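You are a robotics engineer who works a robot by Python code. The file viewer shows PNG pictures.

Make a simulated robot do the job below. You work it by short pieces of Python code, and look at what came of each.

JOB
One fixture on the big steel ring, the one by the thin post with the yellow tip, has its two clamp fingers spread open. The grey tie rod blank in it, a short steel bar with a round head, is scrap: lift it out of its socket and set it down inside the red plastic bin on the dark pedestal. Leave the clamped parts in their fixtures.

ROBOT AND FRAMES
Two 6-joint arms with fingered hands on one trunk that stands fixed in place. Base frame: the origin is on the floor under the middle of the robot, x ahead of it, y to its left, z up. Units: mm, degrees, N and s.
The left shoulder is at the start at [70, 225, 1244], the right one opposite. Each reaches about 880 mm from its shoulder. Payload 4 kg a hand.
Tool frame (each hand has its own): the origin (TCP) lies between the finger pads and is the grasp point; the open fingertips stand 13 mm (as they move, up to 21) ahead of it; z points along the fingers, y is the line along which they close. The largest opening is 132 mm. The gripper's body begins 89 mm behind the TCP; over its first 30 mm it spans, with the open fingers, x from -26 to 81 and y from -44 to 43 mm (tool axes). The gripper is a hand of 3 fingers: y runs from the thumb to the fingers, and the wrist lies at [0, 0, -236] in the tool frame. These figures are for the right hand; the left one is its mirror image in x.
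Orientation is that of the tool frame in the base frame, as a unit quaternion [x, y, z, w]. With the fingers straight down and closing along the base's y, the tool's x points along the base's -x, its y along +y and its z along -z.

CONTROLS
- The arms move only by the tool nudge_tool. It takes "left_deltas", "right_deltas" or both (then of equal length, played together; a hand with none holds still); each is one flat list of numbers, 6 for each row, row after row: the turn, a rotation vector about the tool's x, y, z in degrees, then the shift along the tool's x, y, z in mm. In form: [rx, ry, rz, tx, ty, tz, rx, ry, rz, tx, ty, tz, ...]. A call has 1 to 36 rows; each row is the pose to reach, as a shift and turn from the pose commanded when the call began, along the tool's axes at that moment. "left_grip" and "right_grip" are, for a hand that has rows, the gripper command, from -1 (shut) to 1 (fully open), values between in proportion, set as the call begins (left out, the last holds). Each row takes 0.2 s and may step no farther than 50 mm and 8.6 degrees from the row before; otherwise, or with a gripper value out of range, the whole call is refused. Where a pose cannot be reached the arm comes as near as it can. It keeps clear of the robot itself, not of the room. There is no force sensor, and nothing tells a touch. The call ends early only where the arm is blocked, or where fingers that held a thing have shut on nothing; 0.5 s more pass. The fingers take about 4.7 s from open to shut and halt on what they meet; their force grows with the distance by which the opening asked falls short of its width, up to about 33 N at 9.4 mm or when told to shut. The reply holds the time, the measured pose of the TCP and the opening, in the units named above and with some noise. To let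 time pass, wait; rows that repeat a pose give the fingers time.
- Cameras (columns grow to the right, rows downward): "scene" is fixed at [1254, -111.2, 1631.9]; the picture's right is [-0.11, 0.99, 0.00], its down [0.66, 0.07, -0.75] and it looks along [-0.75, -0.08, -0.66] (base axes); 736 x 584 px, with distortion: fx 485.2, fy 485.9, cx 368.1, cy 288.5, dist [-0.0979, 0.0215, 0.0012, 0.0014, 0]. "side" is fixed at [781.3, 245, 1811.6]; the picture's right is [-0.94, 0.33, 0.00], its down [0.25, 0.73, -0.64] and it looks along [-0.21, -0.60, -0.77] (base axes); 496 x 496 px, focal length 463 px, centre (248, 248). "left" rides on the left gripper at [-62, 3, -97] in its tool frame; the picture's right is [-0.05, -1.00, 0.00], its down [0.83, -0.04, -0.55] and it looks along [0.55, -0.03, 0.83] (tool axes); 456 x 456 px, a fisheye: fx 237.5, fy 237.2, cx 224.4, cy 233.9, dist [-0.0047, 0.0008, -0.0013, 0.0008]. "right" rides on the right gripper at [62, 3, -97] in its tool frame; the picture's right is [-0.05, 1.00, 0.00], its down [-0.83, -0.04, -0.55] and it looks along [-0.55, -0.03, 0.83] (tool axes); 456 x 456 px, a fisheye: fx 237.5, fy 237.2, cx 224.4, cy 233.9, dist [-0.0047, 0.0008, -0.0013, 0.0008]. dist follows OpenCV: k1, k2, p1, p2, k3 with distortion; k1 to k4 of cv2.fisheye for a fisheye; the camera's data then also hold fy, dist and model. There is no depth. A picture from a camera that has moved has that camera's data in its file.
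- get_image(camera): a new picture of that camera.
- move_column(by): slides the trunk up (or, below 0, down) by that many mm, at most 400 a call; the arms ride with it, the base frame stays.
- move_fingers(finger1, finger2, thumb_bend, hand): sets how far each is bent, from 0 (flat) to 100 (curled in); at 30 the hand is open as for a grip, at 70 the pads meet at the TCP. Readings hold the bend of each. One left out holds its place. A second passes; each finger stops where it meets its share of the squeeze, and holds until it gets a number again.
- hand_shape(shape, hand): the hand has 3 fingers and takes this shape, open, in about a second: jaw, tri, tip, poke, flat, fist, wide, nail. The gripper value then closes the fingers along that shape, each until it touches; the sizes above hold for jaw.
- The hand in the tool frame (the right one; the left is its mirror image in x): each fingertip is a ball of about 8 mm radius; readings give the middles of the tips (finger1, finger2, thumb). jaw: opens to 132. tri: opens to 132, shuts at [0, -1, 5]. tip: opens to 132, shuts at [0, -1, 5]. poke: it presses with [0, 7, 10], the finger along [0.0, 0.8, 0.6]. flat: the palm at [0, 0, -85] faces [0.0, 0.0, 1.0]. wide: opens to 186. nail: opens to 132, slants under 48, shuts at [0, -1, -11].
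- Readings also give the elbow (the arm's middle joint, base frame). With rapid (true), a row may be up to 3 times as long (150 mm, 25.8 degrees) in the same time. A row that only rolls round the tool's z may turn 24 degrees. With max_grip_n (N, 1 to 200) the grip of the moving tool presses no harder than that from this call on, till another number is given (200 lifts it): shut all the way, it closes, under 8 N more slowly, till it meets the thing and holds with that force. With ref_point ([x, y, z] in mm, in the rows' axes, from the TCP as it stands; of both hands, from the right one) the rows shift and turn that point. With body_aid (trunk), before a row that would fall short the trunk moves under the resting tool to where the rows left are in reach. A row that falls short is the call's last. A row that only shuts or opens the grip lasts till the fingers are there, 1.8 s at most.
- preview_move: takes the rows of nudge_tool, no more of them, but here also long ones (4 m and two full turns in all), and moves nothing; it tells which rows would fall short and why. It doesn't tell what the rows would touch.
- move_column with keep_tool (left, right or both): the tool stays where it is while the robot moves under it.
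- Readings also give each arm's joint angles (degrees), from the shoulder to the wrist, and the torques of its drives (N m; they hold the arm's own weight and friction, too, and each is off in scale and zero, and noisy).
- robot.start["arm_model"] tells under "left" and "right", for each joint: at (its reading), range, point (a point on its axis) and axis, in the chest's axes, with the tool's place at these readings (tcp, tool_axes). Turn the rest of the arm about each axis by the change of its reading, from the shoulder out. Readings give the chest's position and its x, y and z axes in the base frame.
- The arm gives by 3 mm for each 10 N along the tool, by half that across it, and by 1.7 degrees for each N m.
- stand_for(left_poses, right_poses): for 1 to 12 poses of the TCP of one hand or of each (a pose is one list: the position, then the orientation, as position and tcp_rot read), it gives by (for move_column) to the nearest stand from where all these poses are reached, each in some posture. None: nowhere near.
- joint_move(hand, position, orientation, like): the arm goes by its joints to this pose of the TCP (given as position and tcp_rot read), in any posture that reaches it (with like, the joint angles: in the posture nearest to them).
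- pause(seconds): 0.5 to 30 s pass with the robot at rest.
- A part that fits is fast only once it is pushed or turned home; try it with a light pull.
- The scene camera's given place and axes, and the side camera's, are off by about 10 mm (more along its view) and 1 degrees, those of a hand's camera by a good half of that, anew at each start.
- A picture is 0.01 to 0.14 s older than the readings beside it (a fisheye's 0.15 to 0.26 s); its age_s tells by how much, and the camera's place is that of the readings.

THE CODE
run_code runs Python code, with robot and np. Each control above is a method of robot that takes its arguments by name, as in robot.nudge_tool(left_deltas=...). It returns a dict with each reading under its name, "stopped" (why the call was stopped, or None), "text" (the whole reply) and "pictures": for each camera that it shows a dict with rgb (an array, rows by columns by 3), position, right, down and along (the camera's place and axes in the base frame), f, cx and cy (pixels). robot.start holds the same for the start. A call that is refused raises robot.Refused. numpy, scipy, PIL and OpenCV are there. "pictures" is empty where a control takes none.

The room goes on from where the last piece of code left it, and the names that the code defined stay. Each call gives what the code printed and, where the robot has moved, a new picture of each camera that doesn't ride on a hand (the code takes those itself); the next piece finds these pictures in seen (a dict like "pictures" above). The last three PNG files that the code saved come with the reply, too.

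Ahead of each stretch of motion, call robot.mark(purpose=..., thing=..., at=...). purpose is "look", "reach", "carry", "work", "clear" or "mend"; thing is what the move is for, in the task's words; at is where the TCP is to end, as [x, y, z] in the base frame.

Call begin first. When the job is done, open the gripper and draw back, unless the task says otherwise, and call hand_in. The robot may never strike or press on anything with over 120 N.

Request:
begin()

```text
The code runs in /workdir/runs/start0.
t: 0.0
left_position: [546.9, 224.7, 1204.6]
left_tcp_rot: [0.0, 1.0, 0.0, -0.001]
left_grip_width: 131.9
left_shape: jaw
left_bend: [30.0, 30.0, 30.0]
left_fingertips: [[-11.8, 73.8, 4.7], [11.7, 73.1, 5.6], [-0.2, -75.2, 3.6]]
left_joint angles: [159.2, 0.0, 0.0, 89.9, 0.0, -68.4, 90.0]
left_joint torques: [9.3, -0.35, -1.78, -8.43, 0.23, -0.02, 0.2]
left_elbow: [210.9, 228.7, 1536.6]
right_position: [266.6, -804.7, 1212.4]
right_tcp_rot: [0.001, 1.0, 0.003, -0.001]
right_grip_width: 132.1
right_shape: jaw
right_bend: [30.0, 30.0, 30.0]
right_fingertips: [[11.9, 73.9, 5.2], [-12.3, 74.1, 4.6], [0.0, -74.7, 3.6]]
right_joint angles: [168.0, 67.6, 0.0, 22.1, 111.3, 105.4, 27.6]
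right_joint torques: [3.58, -19.92, 0.56, -1.4, -0.21, 0.06, -0.05]
right_elbow: [124.8, -521.8, 1360.5]
trunk travel left (down, up): [-777.0, 63.0]
chest position: [24.4, -0.4, 1243.6]
chest axes: [[0.9998, 0.0, -0.0191], [0.0, 1.0, 0.0], [0.0191, 0.0, 0.9998]]
at 0 s; pictures: scene, side
```

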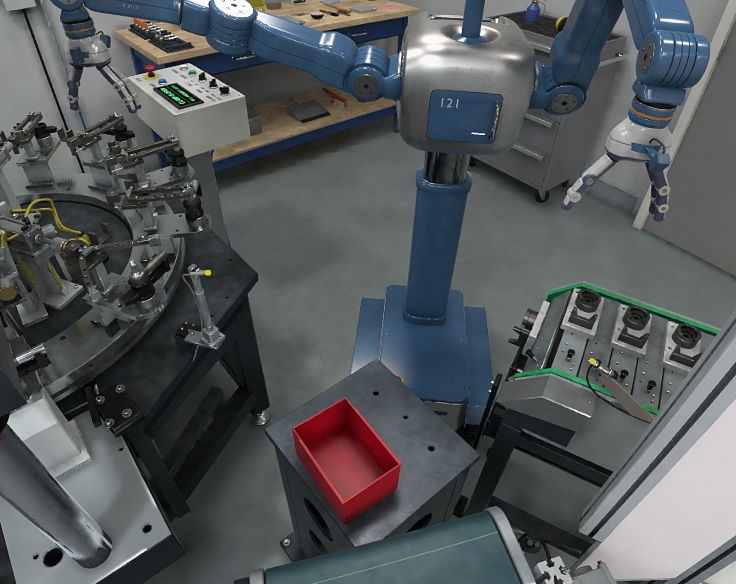

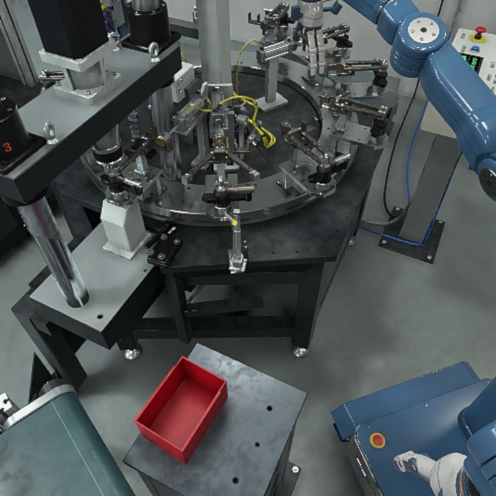

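```python
from PIL import Image
import cv2
print(robot.start.keys())
P=robot.start['pictures']
for k,v in P.items():
    print(k,{a:(b if a!='rgb' else b.shape) for a,b in v.items()})
def crop(img,box,s,name):
    im=Image.fromarray(img).crop(box); im=im.resize((im.width*s,im.height*s),Image.BICUBIC); im.save(name)
crop(P['scene']['rgb'],(40,170,260,370),5,'a.png')
crop(P['side']['rgb'],(150,110,310,290),6,'b.png')
print(robot.start['arm_model'])
r=robot.get_image(camera='right')
print(r.keys()); 
print({a:(b if a!='rgb' else b.shape) for a,b in r['pictures']['right'].items()})
crop(r['pictures']['right']['rgb'],(0,0,456,456),2,'c.png')
```

```text
dict_keys(['stopped', 'text', 't', 'left_position', 'left_tcp_rot', 'left_grip_width', 'left_shape', 'left_bend', 'left_fingertips', 'left_joint angles', 'left_joint torques', 'left_elbow', 'right_position', 'right_tcp_rot', 'right_grip_width', 'right_shape', 'right_bend', 'right_fingertips', 'right_joint angles', 'right_joint torques', 'right_elbow', 'trunk travel left (down, up)', 'chest position', 'chest axes', 'pictures', 'arm_model'])
scene {'position': array([1254. , -111.2, 1631.9]), 'right': array([-0.1054,  0.9944,  0.    ]), 'down': array([ 0.6563,  0.0695, -0.7513]), 'along': array([-0.7471, -0.0792, -0.6599]), 'f': 485.2, 'cx': 368.1, 'cy': 288.5, 'fy': 485.9, 'dist': array([-0.0979,  0.0215,  0.0012,  0.0014,  0.    ]), 'model': 'radial', 'age_s': 0.07, 'rgb': (584, 736, 3)}
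right {'position': array([ 202. , -802. , 1309.7]), 'right': array([0.0537, 0.9986, 0.0067]), 'down': array([ 0.8317, -0.0485,  0.5532]), 'along': array([ 0.5527, -0.0241, -0.833 ]), 'f': 237.5, 'cx': 224.4, 'cy': 233.9, 'fy': 237.2, 'dist': array([-0.0047,  0.0008, -0.0013,  0.0008]), 'model': 'fisheye', 'age_s': 0.231, 'rgb': (456, 456, 3)}
left {'position': array([ 608.7,  228. , 1302. ]), 'right': array([ 5.100e-02, -9.987e-01,  8.000e-04]), 'down': array([-0.83  , -0.0419,  0.5562]), 'along': array([-0.5555, -0.029 , -0.831 ]), 'f': 237.5, 'cx': 224.4, 'cy': 233.9, 'fy': 237.2, 'dist': array([-0.0047,  0.0008, -0.0013,  0.0008]), 'model': 'fisheye', 'age_s': 0.248, 'rgb': (456, 456, 3)}
side {'position': array([ 781.3,  245. , 1811.6]), 'right': array([-0.945,  0.327,  0.   ]), 'down': array([ 0.2512,  0.726 , -0.6401]), 'along': array([-0.2093, -0.6049, -0.7683]), 'f': 463.2, 'cx': 248.0, 'cy': 248.0, 'age_s': 0.051, 'rgb': (496, 496, 3)}
{'left': {'at': [159.25, 0.0, 0.0, 89.85, 0.0, -68.39, 90.0], 'range': [[-66.0, 170.0], [-23.0, 147.0], [0.0, 0.0], [2.0, 144.0], [-164.0, 164.0], [-115.0, 115.0], [-172.0, 172.0]], 'point': [[46.3, 155.0, 1.3], [46.3, 225.0, 1.3], [78.8, 225.1, 92.5], [183.0, 225.1, 295.0], [288.8, 225.1, 289.3], [492.3, 225.1, 217.3], [494.3, 225.1, 162.3]], 'axis': [[0.0, -1.0, 0.0], [-0.9417, 0.0, 0.3364], [0.0, 0.0, 0.0], [0.0, 1.0, -0.0001], [-0.9426, 0.0, 0.334], [0.0, -1.0, 0.0], [-0.0366, 0.0, 0.9993]], 'slides': [False, False, False, False, False, False, False], 'tcp': [500.9, 225.1, -18.9], 'tool_axes': [[-0.9993, 0.0, -0.0366], [0.0, 1.0, 0.0], [0.0366, 0.0, -0.9993]]}, 'right': {'at': [168.0, 67.61, 0.0, 22.06, 111.27, 105.4, 27.58], 'range': [[-66.0, 170.0], [-23.0, 147.0], [0.0, 0.0], [2.0, 144.0], [-164.0, 164.0], [-115.0, 115.0],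 [-172.0, 172.0]], 'point': [[46.3, -155.0, 1.3], [46.3, -225.0, 1.4], [53.3, -314.4, 37.6], [99.0, -523.2, 116.3], [116.8, -620.6, 153.8], [210.8, -805.6, 213.3], [212.8, -805.2, 158.4]], 'axis': [[0.0, -1.0, 0.0], [0.9819, 0.0, -0.1893], [0.0, 0.0, 0.0], [0.175, 0.381, 0.9079], [0.4357, -0.8569, 0.2756], [0.8863, 0.4619, 0.035], [0.0359, 0.0067, -0.9993]], 'slides': [False, False, False, False, False, False, False], 'tcp': [219.3, -804.0, -22.9], 'tool_axes': [[-0.9994, 0.0012, -0.0359], [0.0009, 1.0, 0.0067], [0.0359, 0.0067, -0.9993]]}}
dict_keys(['stopped', 'text', 'taken', 'pictures'])
{'position': array([ 202. , -802. , 1309.7]), 'right': array([0.0537, 0.9986, 0.0067]), 'down': array([ 0.8317, -0.0485,  0.5532]), 'along': array([ 0.5527, -0.0241, -0.833 ]), 'f': 237.5, 'cx': 224.4, 'cy': 233.9, 'fy': 237.2, 'dist': array([-0.0047,  0.0008, -0.0013,  0.0008]), 'model': 'fisheye', 'age_s': 0.231, 'rgb': (456, 456, 3)}
at 0 s; pictures: a.png, b.png, c.png
```

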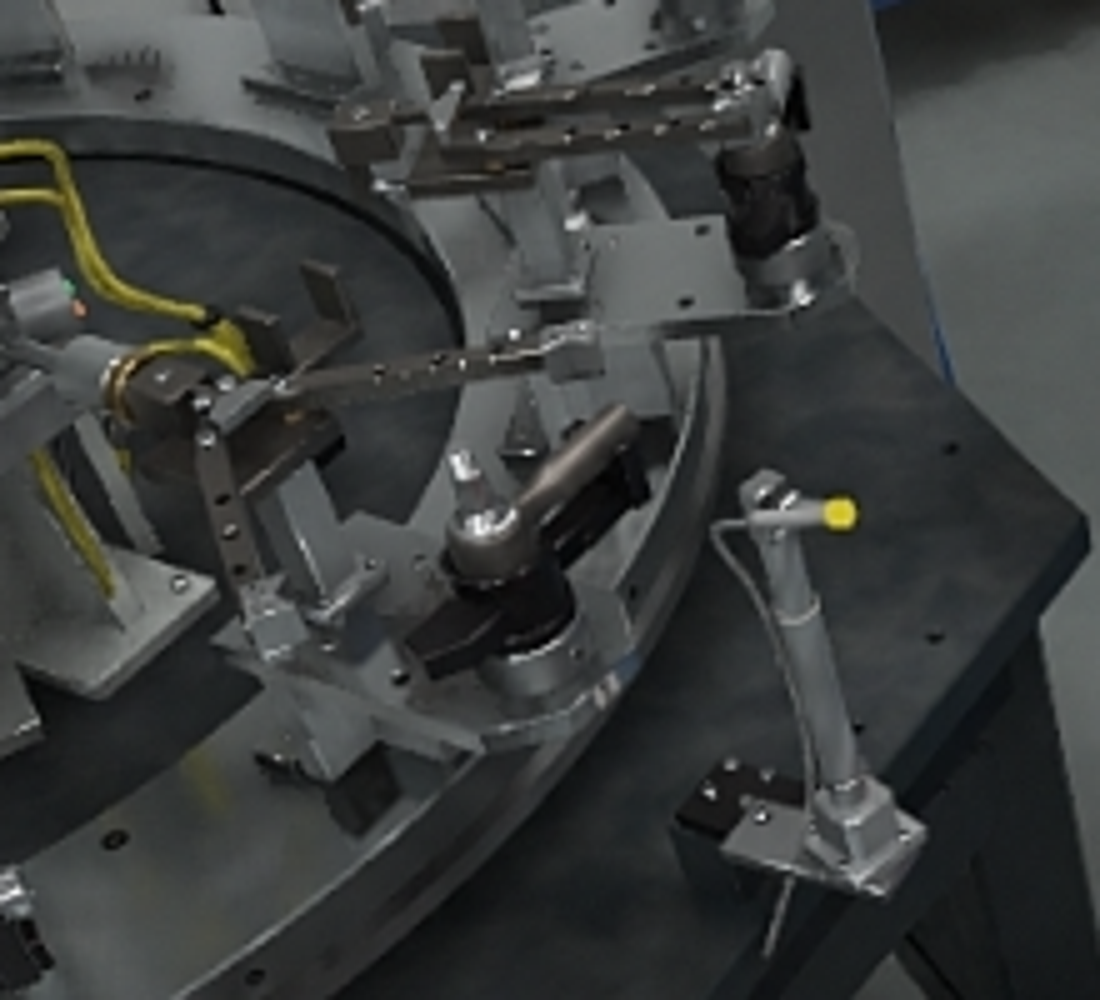

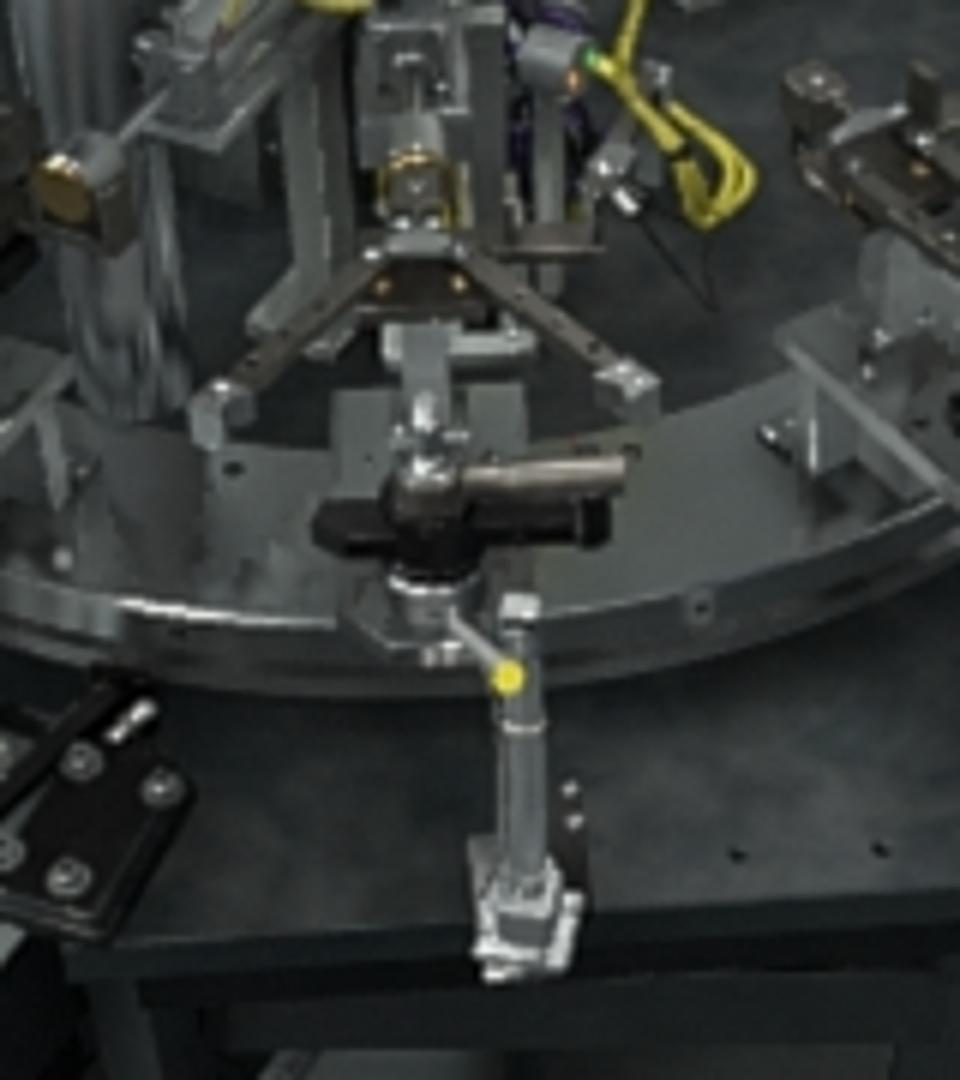

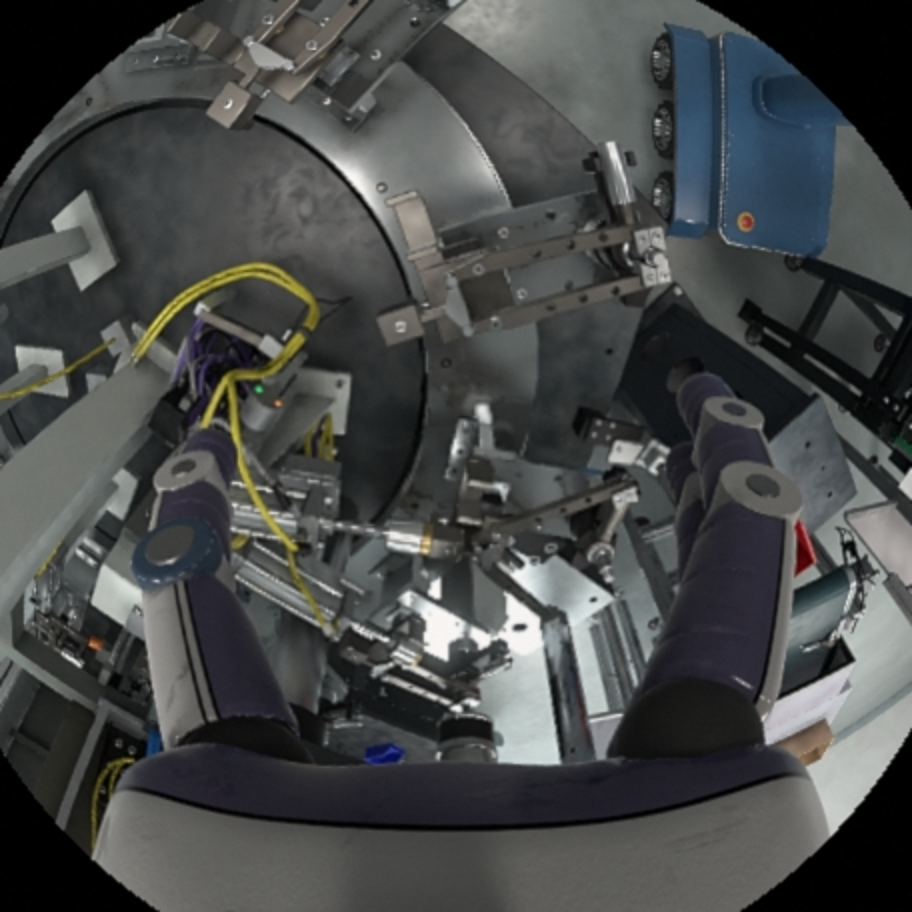

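```python
from scipy.spatial.transform import Rotation as Rot
def camR(c):
    R=np.array([c['right'],c['down'],c['along']],float).T
    u,s,vt=np.linalg.svd(R); return u@vt
def KK(c): return np.array([[c['f'],0,c['cx']],[0,c.get('fy',c['f']),c['cy']],[0,0,1.]])
def ray(c,uv):
    p=np.array([[uv]],float); K=KK(c)
    m=c.get('model')
    if m=='fisheye': n=cv2.fisheye.undistortPoints(p,K,np.array(c['dist'],float))[0,0]
    elif m=='radial': n=cv2.undistortPoints(p,K,np.array(c['dist'],float))[0,0]
    else: n=np.array([(uv[0]-c['cx'])/c['f'],(uv[1]-c['cy'])/c['f']])
    d=camR(c)@np.array([n[0],n[1],1.]); return np.array(c['position'],float),d/np.linalg.norm(d)
def proj(c,X):
    X=np.atleast_2d(np.array(X,float)); q=(X-c['position'])@camR(c); K=KK(c); m=c.get('model')
    if m=='fisheye':
        r=np.hypot(q[:,0],q[:,1]); th=np.arctan2(r,q[:,2]); k=c['dist']
        td=th*(1+k[0]*th**2+k[1]*th**4+k[2]*th**6+k[3]*th**8)
        return np.c_[K[0,0]*td*q[:,0]/r+K[0,2],K[1,1]*td*q[:,1]/r+K[1,2]]
    if m=='radial': return cv2.projectPoints(q,np.zeros(3),np.zeros(3),K,np.array(c['dist'],float))[0][:,0]
    return np.c_[c['f']*q[:,0]/q[:,2]+c['cx'],c['f']*q[:,1]/q[:,2]+c['cy']]
def tri(obs):
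    A=np.zeros((3,3));b=np.zeros(3);rs=[ray(c,uv) for c,uv in obs]
    for o,d in rs:
        M=np.eye(3)-np.outer(d,d);A+=M;b+=M@o
    X=np.linalg.solve(A,b)
    return X,[round(float(np.linalg.norm(np.cross(X-o,d))),1) for o,d in rs]
def atz(c,uv,z):
    o,d=ray(c,uv); return o+d*(z-o[2])/d[2]
np.set_printoptions(precision=1,suppress=True)
def avg(cam,n=8):
    ims=[robot.get_image(camera=cam)['pictures'][cam] for i in range(n)]
    c=dict(ims[-1]); c['rgb']=np.mean([i['rgb'].astype(float) for i in ims],0).round().astype(np.uint8); return c
S=avg('scene');D=avg('side');H0=avg('right')
def cropg(img,box,s,name,gamma=0.7,grid=10):
    from PIL import ImageDraw
    a=(255*(img/255.)**gamma).astype(np.uint8)
    im=Image.fromarray(a).crop(box); im=im.resize((im.width*s,im.height*s),Image.LANCZOS)
    d=ImageDraw.Draw(im)
    if grid:
        for x in range(-(-box[0]//grid)*grid,box[2],grid):
            X=(x-box[0]+.5)*s; d.line([(X,0),(X,8)],fill=(255,255,0)); d.text((X+2,8),str(x),fill=(255,255,0))
        for y in range(-(-box[1]//grid)*grid,box[3],grid):
            Y=(y-box[1]+.5)*s; d.line([(0,Y),(8,Y)],fill=(255,255,0)); d.text((10,Y-4),str(y),fill=(255,255,0))
    im.save(name); return im
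cropg(S['rgb'],(105,230,195,330),10,'a.png')
cropg(D['rgb'],(190,160,270,240),12,'b.png')
cropg(H0['rgb'],(260,220,350,310),10,'c.png')
```

```text
at 0 s; pictures: a.png, b.png, c.png
```

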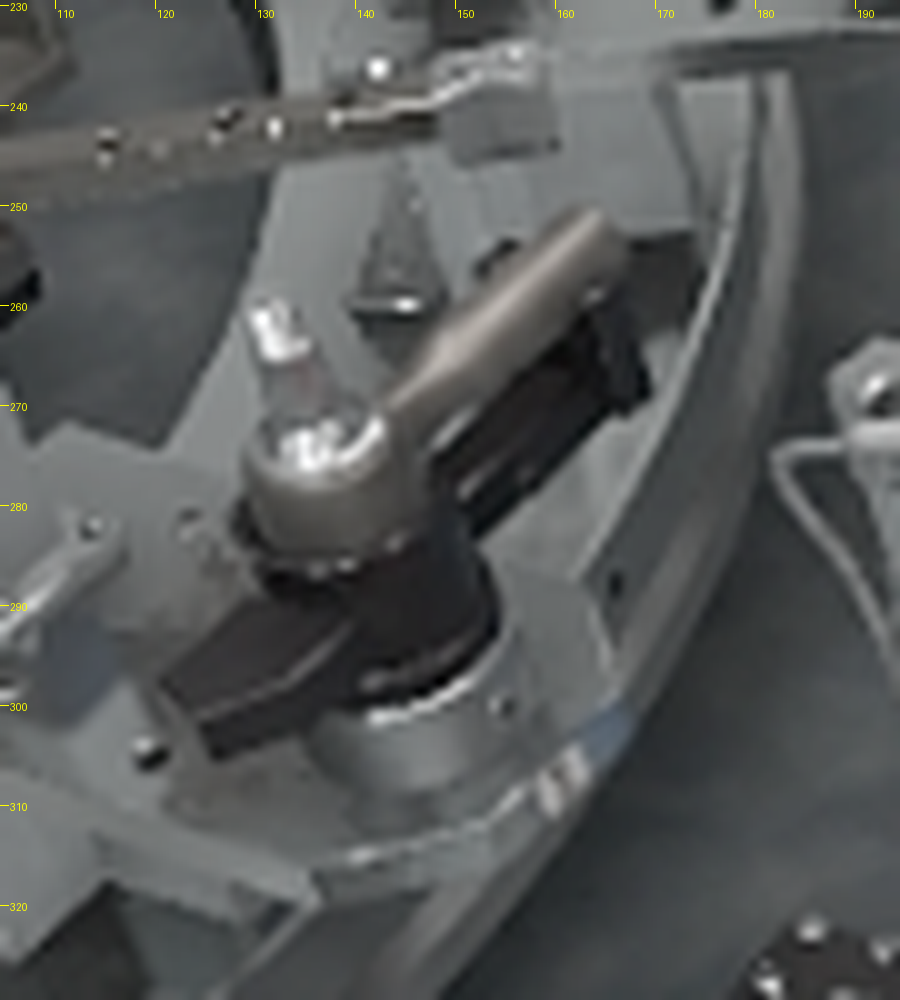

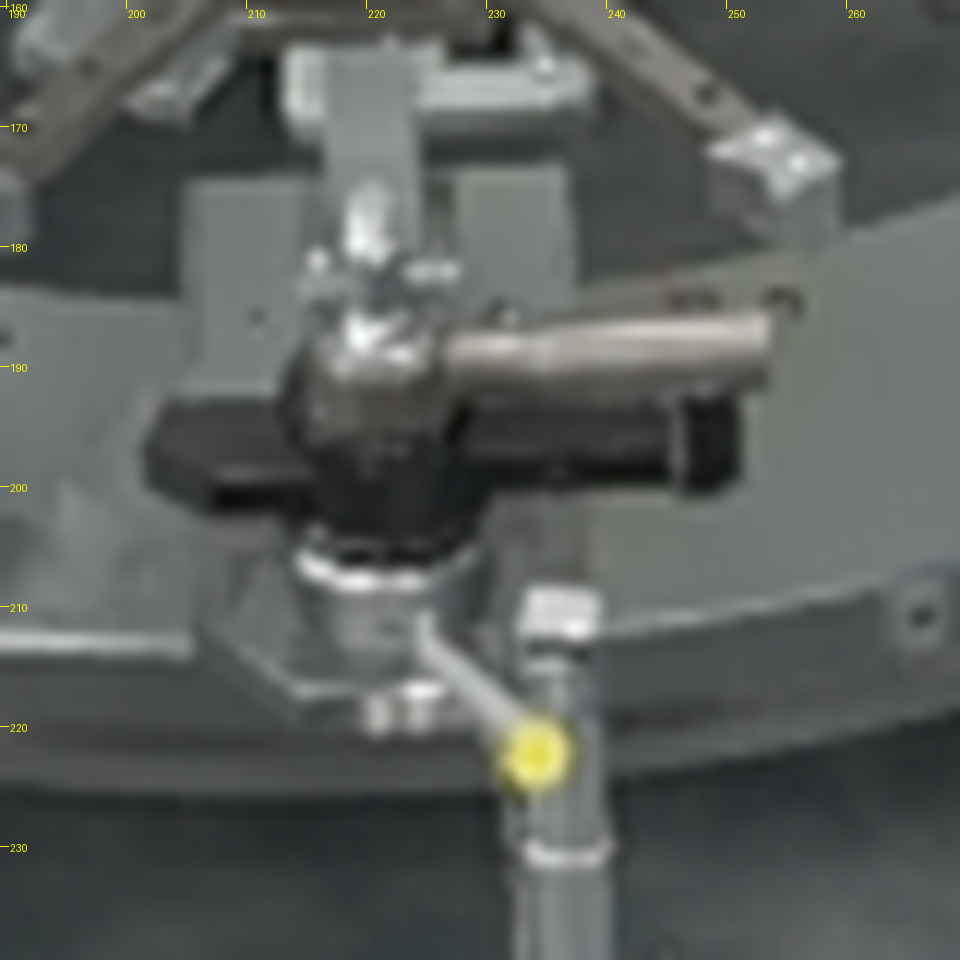

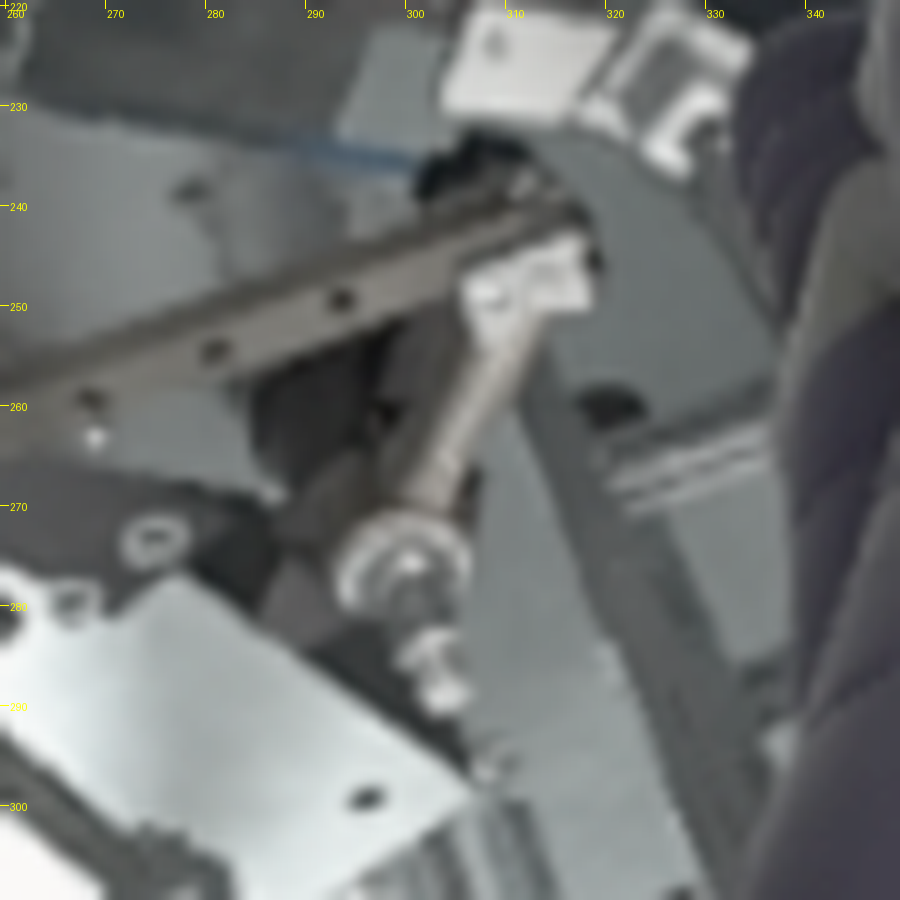

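```python
pts={
'studtop':[(S,(131,260.5)),(D,(220,175.5)),(H0,(304,289))],
'headtop':[(S,(136,273.5)),(D,(220.5,187)),(H0,(300,277))],
'barend':[(S,(164.5,254)),(D,(253.5,188.7))],
'yellow':[(S,(207.8,272.3)),(D,(234.2,222.2))],
'clampR':[(S,(153.5,236.5)),(D,(254,172.3)),(H0,(312,248.5))],
}
for k,o in pts.items():
    print(k,tri(o), tri(o[:2]))
cropg(S['rgb'],(255,350,490,560),4,'a.png',grid=20)
cropg(D['rgb'],(115,335,315,496),5,'b.png',grid=20)
cropg(D['rgb'],(0,0,400,340),3,'c.png',grid=20)
```

```text
studtop (array([ 540.8, -666.5, 1012.5]), [22.9, 20.4, 4.8]) (array([ 547.7, -660. , 1021.2]), [21.3, 21.3])
headtop (array([ 541.9, -665.1,  976.8]), [24.9, 22.9, 4.1]) (array([ 548.8, -658. ,  986. ]), [23.6, 23.6])
barend (array([ 463.5, -635.1,  973.9]), [23.5, 23.5]) (array([ 463.5, -635.1,  973.9]), [23.5, 23.5])
yellow (array([ 562.8, -489.7, 1018.2]), [19.2, 19.2]) (array([ 562.8, -489.7, 1018.2]), [19.2, 19.2])
clampR (array([ 447.1, -662.9, 1004.2]), [24.4, 23.6, 3.1]) (array([ 456.8, -652.3, 1015.5]), [23.5, 23.5])
at 0 s; pictures: a.png, b.png, c.png
```

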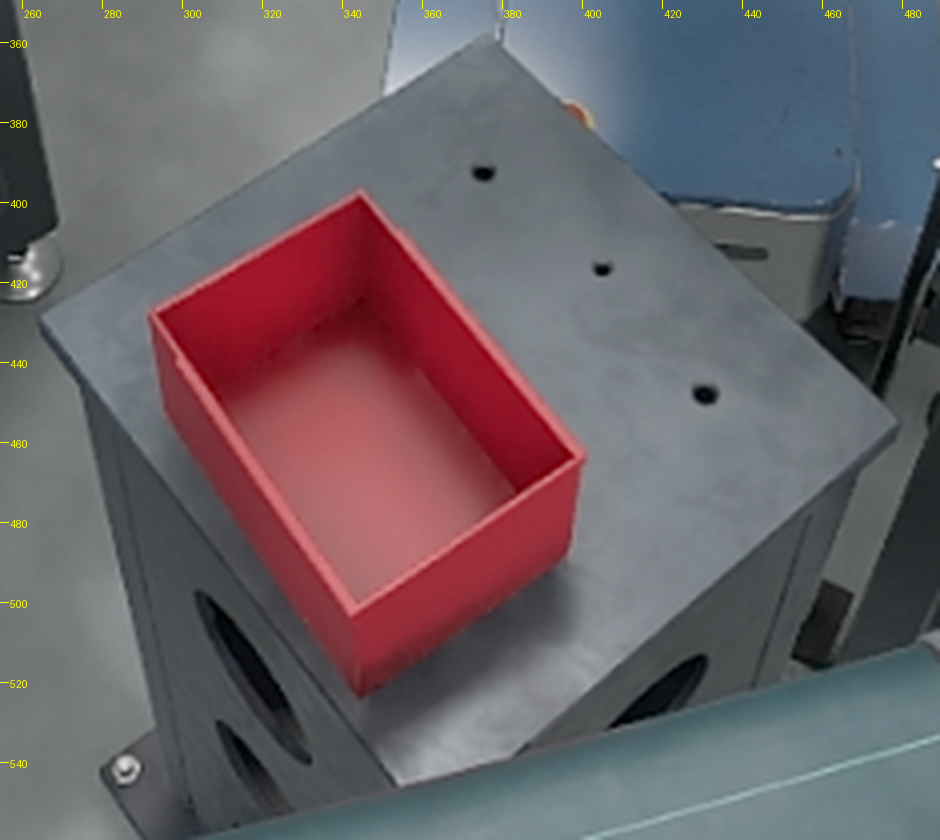

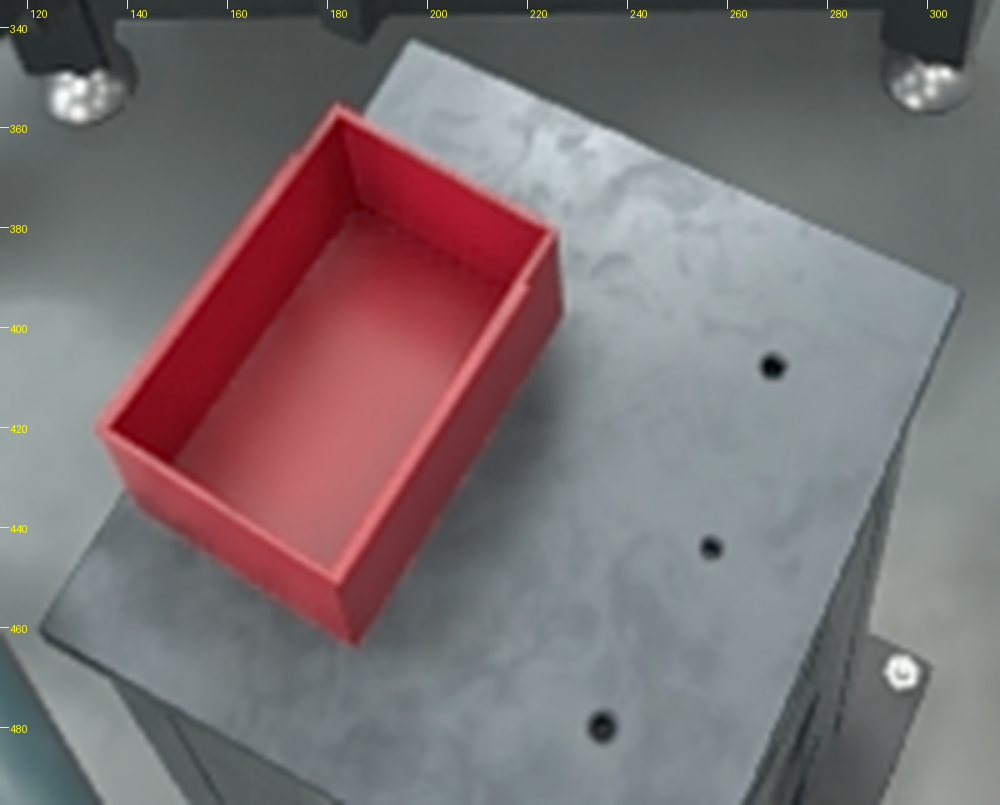

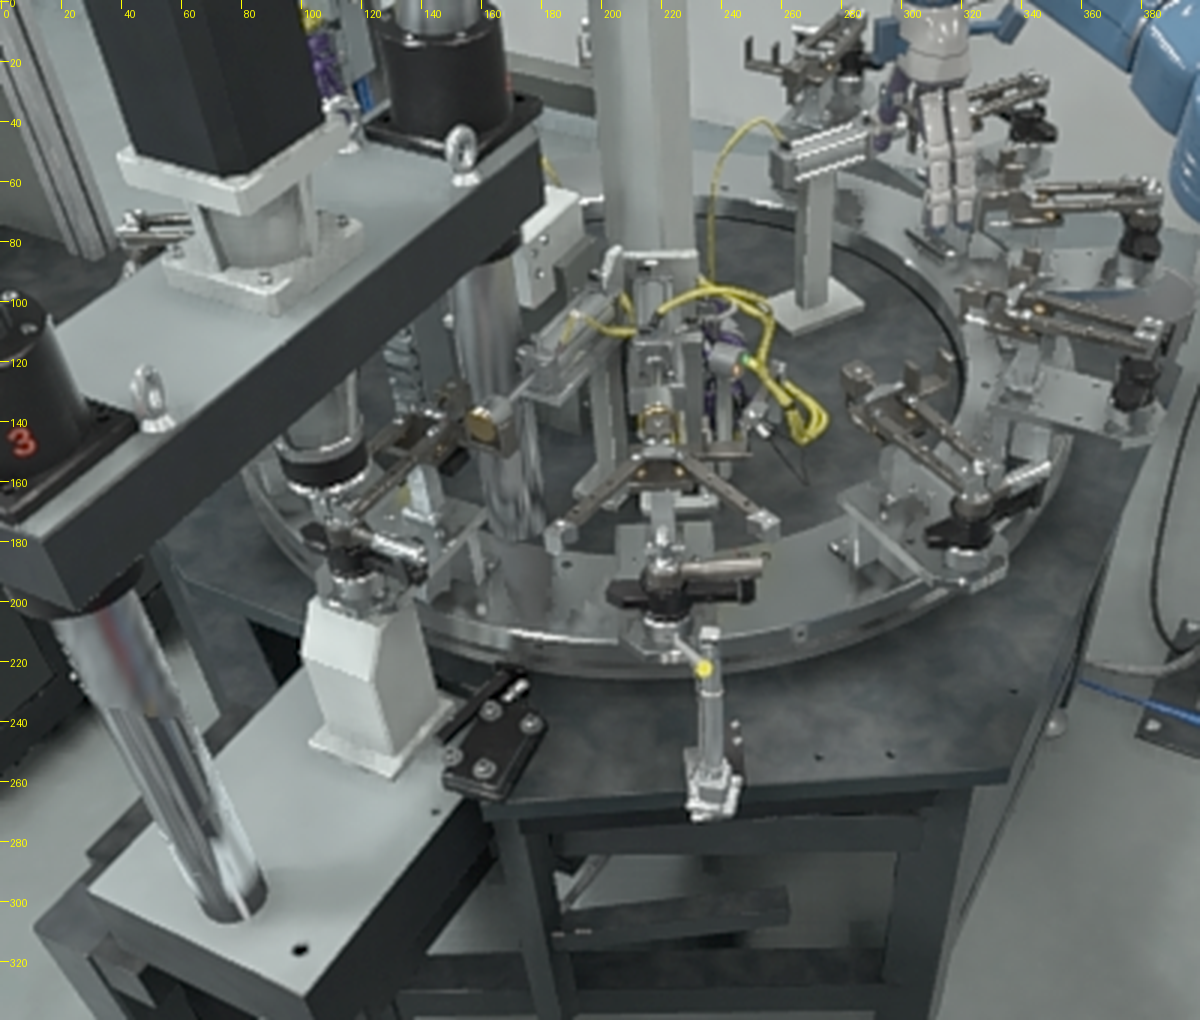

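```python
st=robot.start
def tips(r,h):
    R=Rot.from_quat(r[h+'_tcp_rot']); return np.array(r[h+'_position'])+R.apply(r[h+'_fingertips'])
TR=tips(st,'right');TL=tips(st,'left')
print(proj(S,TR),proj(S,TL),proj(D,TR),proj(D,TL),proj(H0,TR),sep='\n')
i1=cropg(S['rgb'],(55,60,155,130),8,'t.png')
i2=cropg(S['rgb'],(555,165,680,235),8,'t.png')
im=Image.new('RGB',(1000,1120));im.paste(i1,(0,0));im.paste(i2,(0,560));im.save('a.png')
i1=cropg(D['rgb'],(275,15,345,95),10,'b.png')
L0=avg('left')
cropg(L0['rgb'],(0,0,456,456),2,'c.png',grid=20)
```

```text
[[145.7 122.8]
 [140.8 126.8]
 [ 85.2 124. ]]
[[659.9 226. ]
 [654.5 218.6]
 [569.1 215.1]]
[[319.   67.4]
 [310.2  68.8]
 [292.   40.9]]
[[466.  606.2]
 [484.1 596.3]
 [400.9 459.3]]
[[360.7 204.3]
 [351.9 241.5]
 [ 94.3 236.1]]
at 0 s; pictures: a.png, b.png, c.png
```

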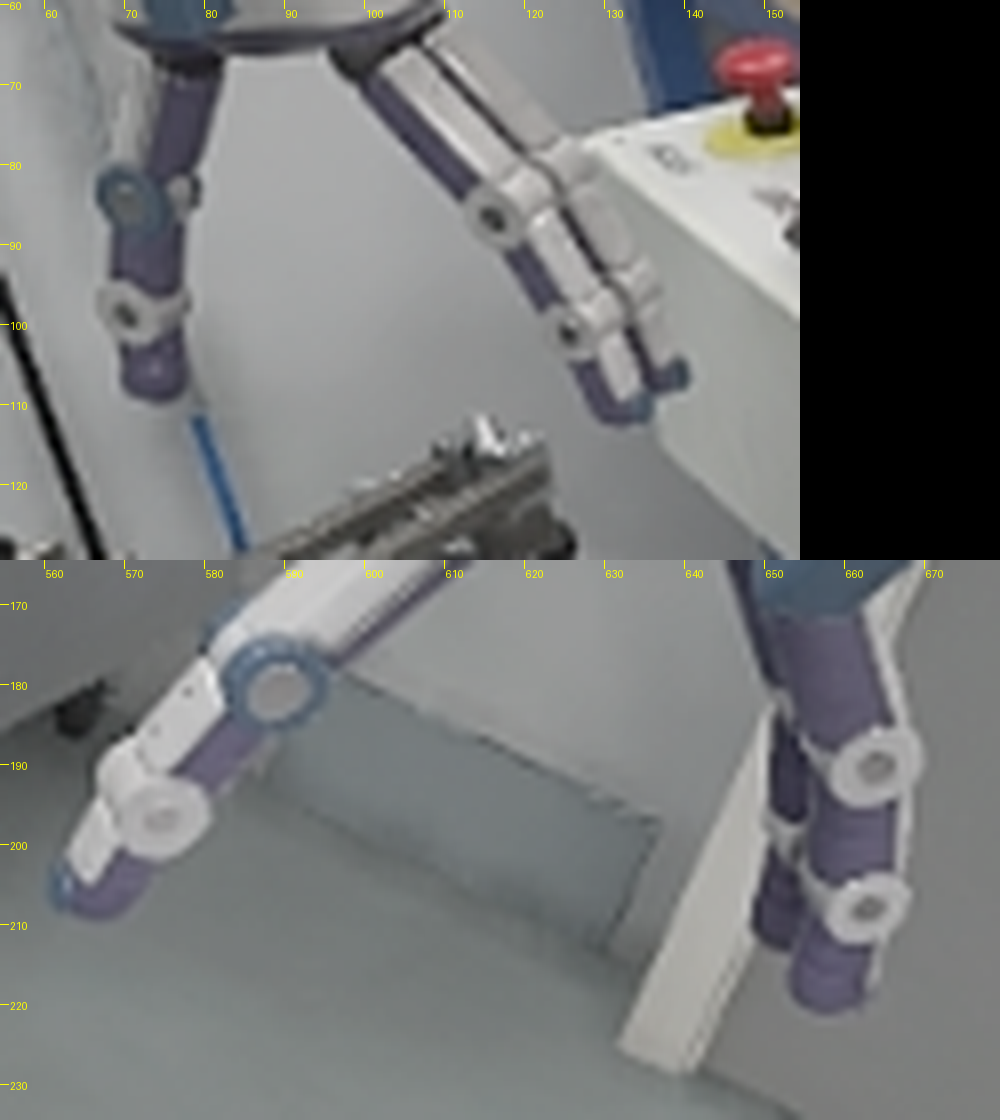

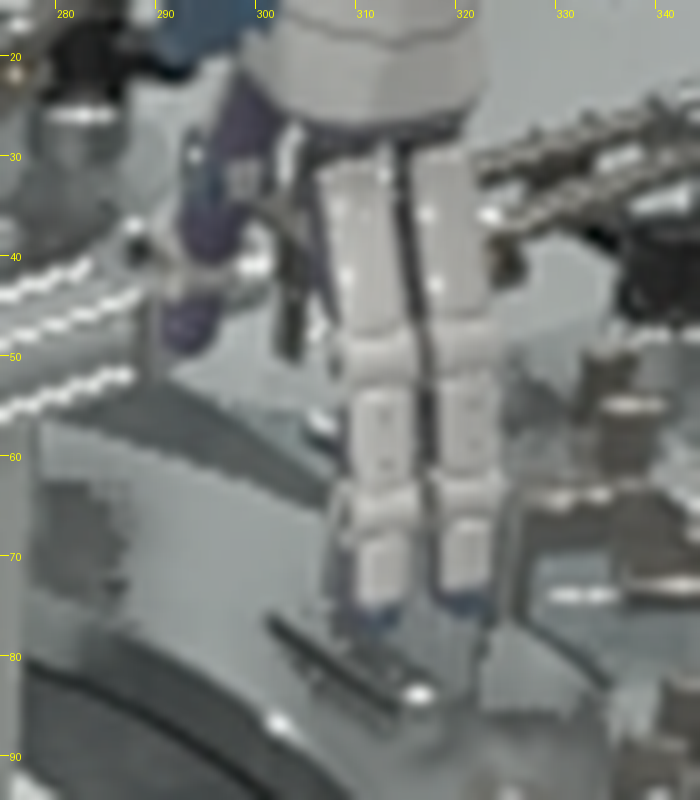

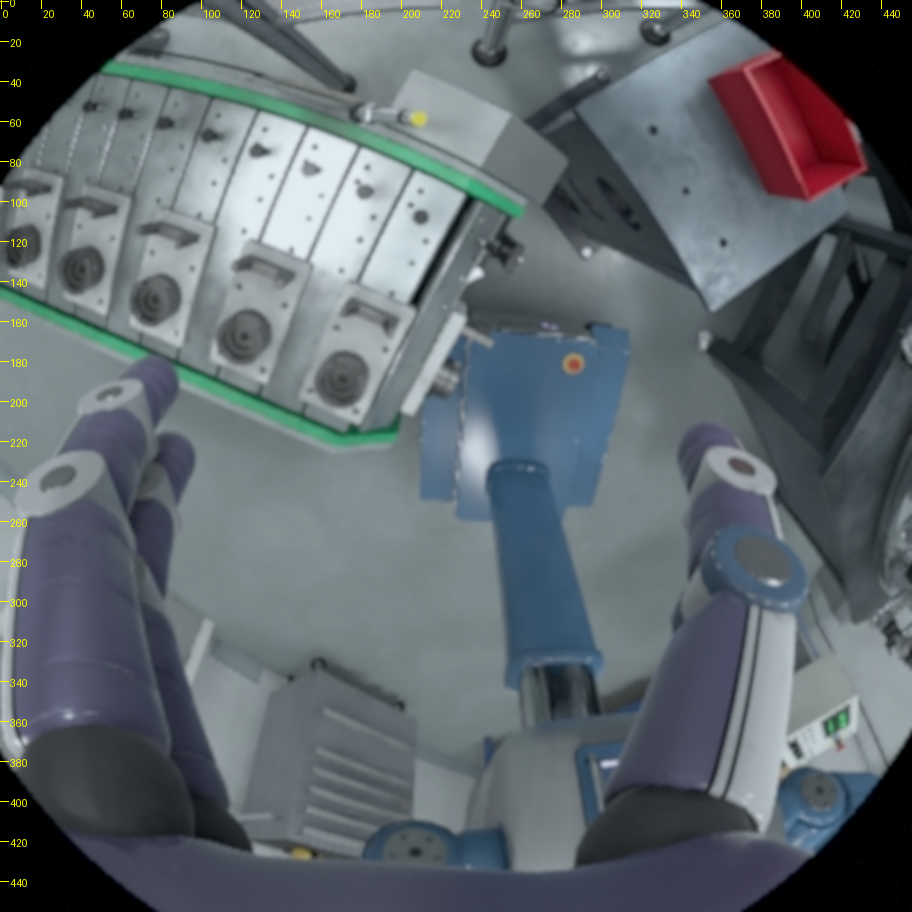

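```python
print(proj(L0,TL))
i1=cropg(D['rgb'],(360,425,450,490),10,'a.png')
cropg(L0['rgb'],(270,10,450,200),5,'b.png',grid=10)
i1=cropg(H0['rgb'],(60,195,140,265),6,'t.png');i2=cropg(H0['rgb'],(320,175,400,255),6,'t.png')
i3=cropg(L0['rgb'],(40,165,120,245),6,'t.png');i4=cropg(L0['rgb'],(320,195,400,265),6,'t.png')
im=Image.new('RGB',(960,960));im.paste(i1,(0,0));im.paste(i2,(480,0));im.paste(i3,(0,480));im.paste(i4,(480,480));im.save('c.png')
```

```text
[[ 86.9 199.6]
 [ 97.8 235.3]
 [356.7 230.8]]
at 0 s; pictures: b.png, t.png, c.png
```

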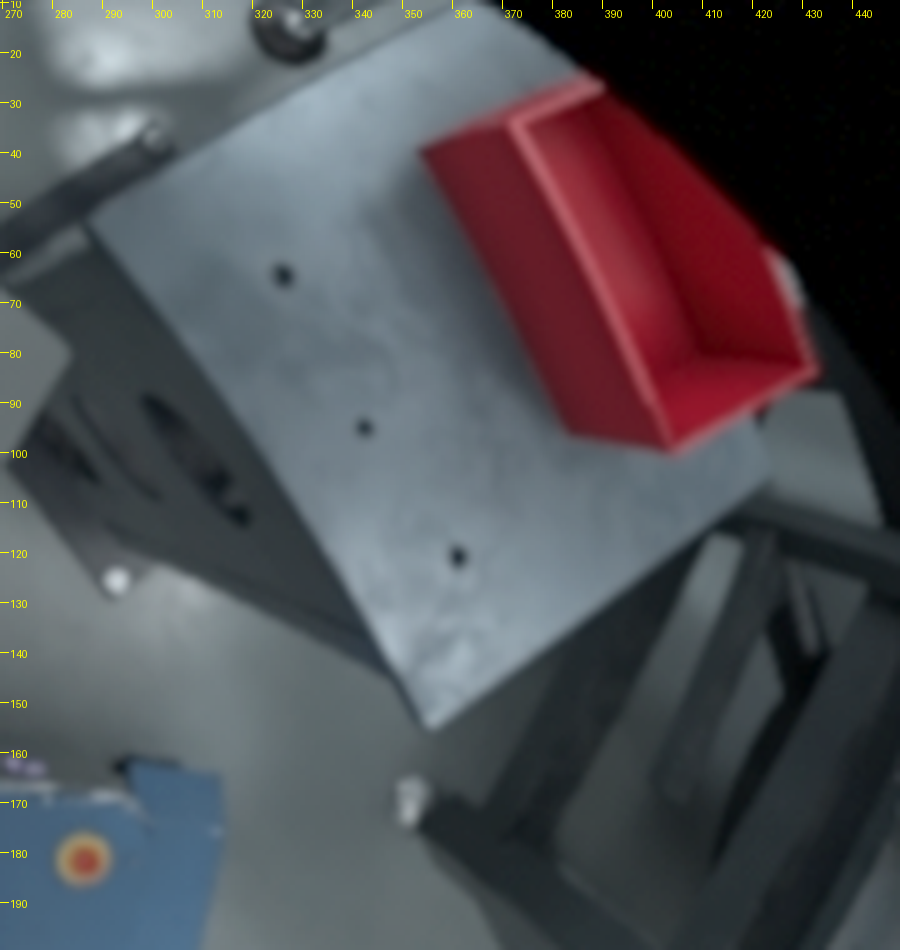

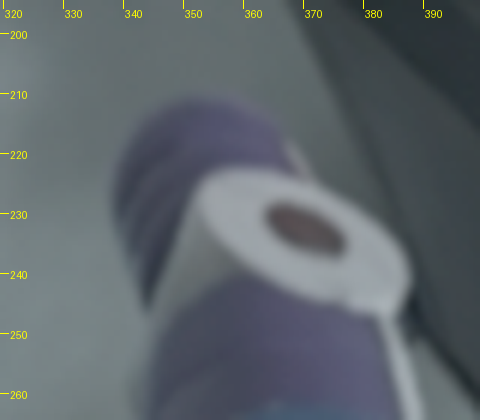

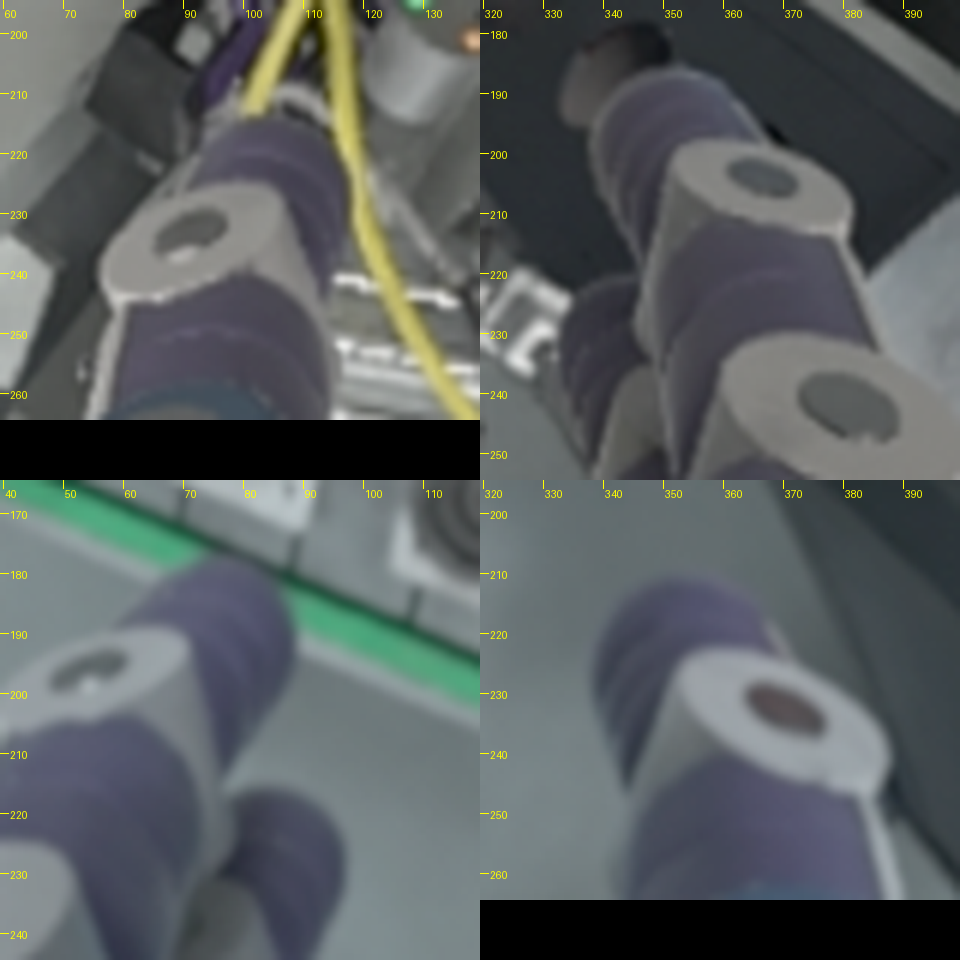

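View /workdir/runs/start0/a.png

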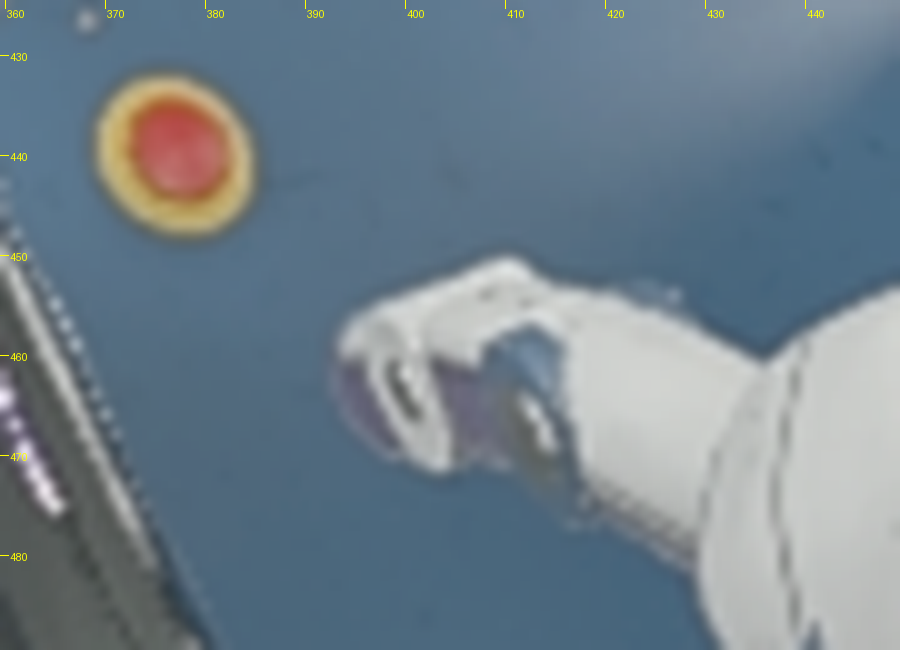

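```python
cropg(H0['rgb'],(170,50,370,320),5,'d.png',grid=10)
cropg(S['rgb'],(40,165,270,365),5,'e.png',grid=10)
cropg(D['rgb'],(170,105,370,285),6,'f.png',grid=10)
```

```text
at 0 s; pictures: d.png, e.png, f.png
```

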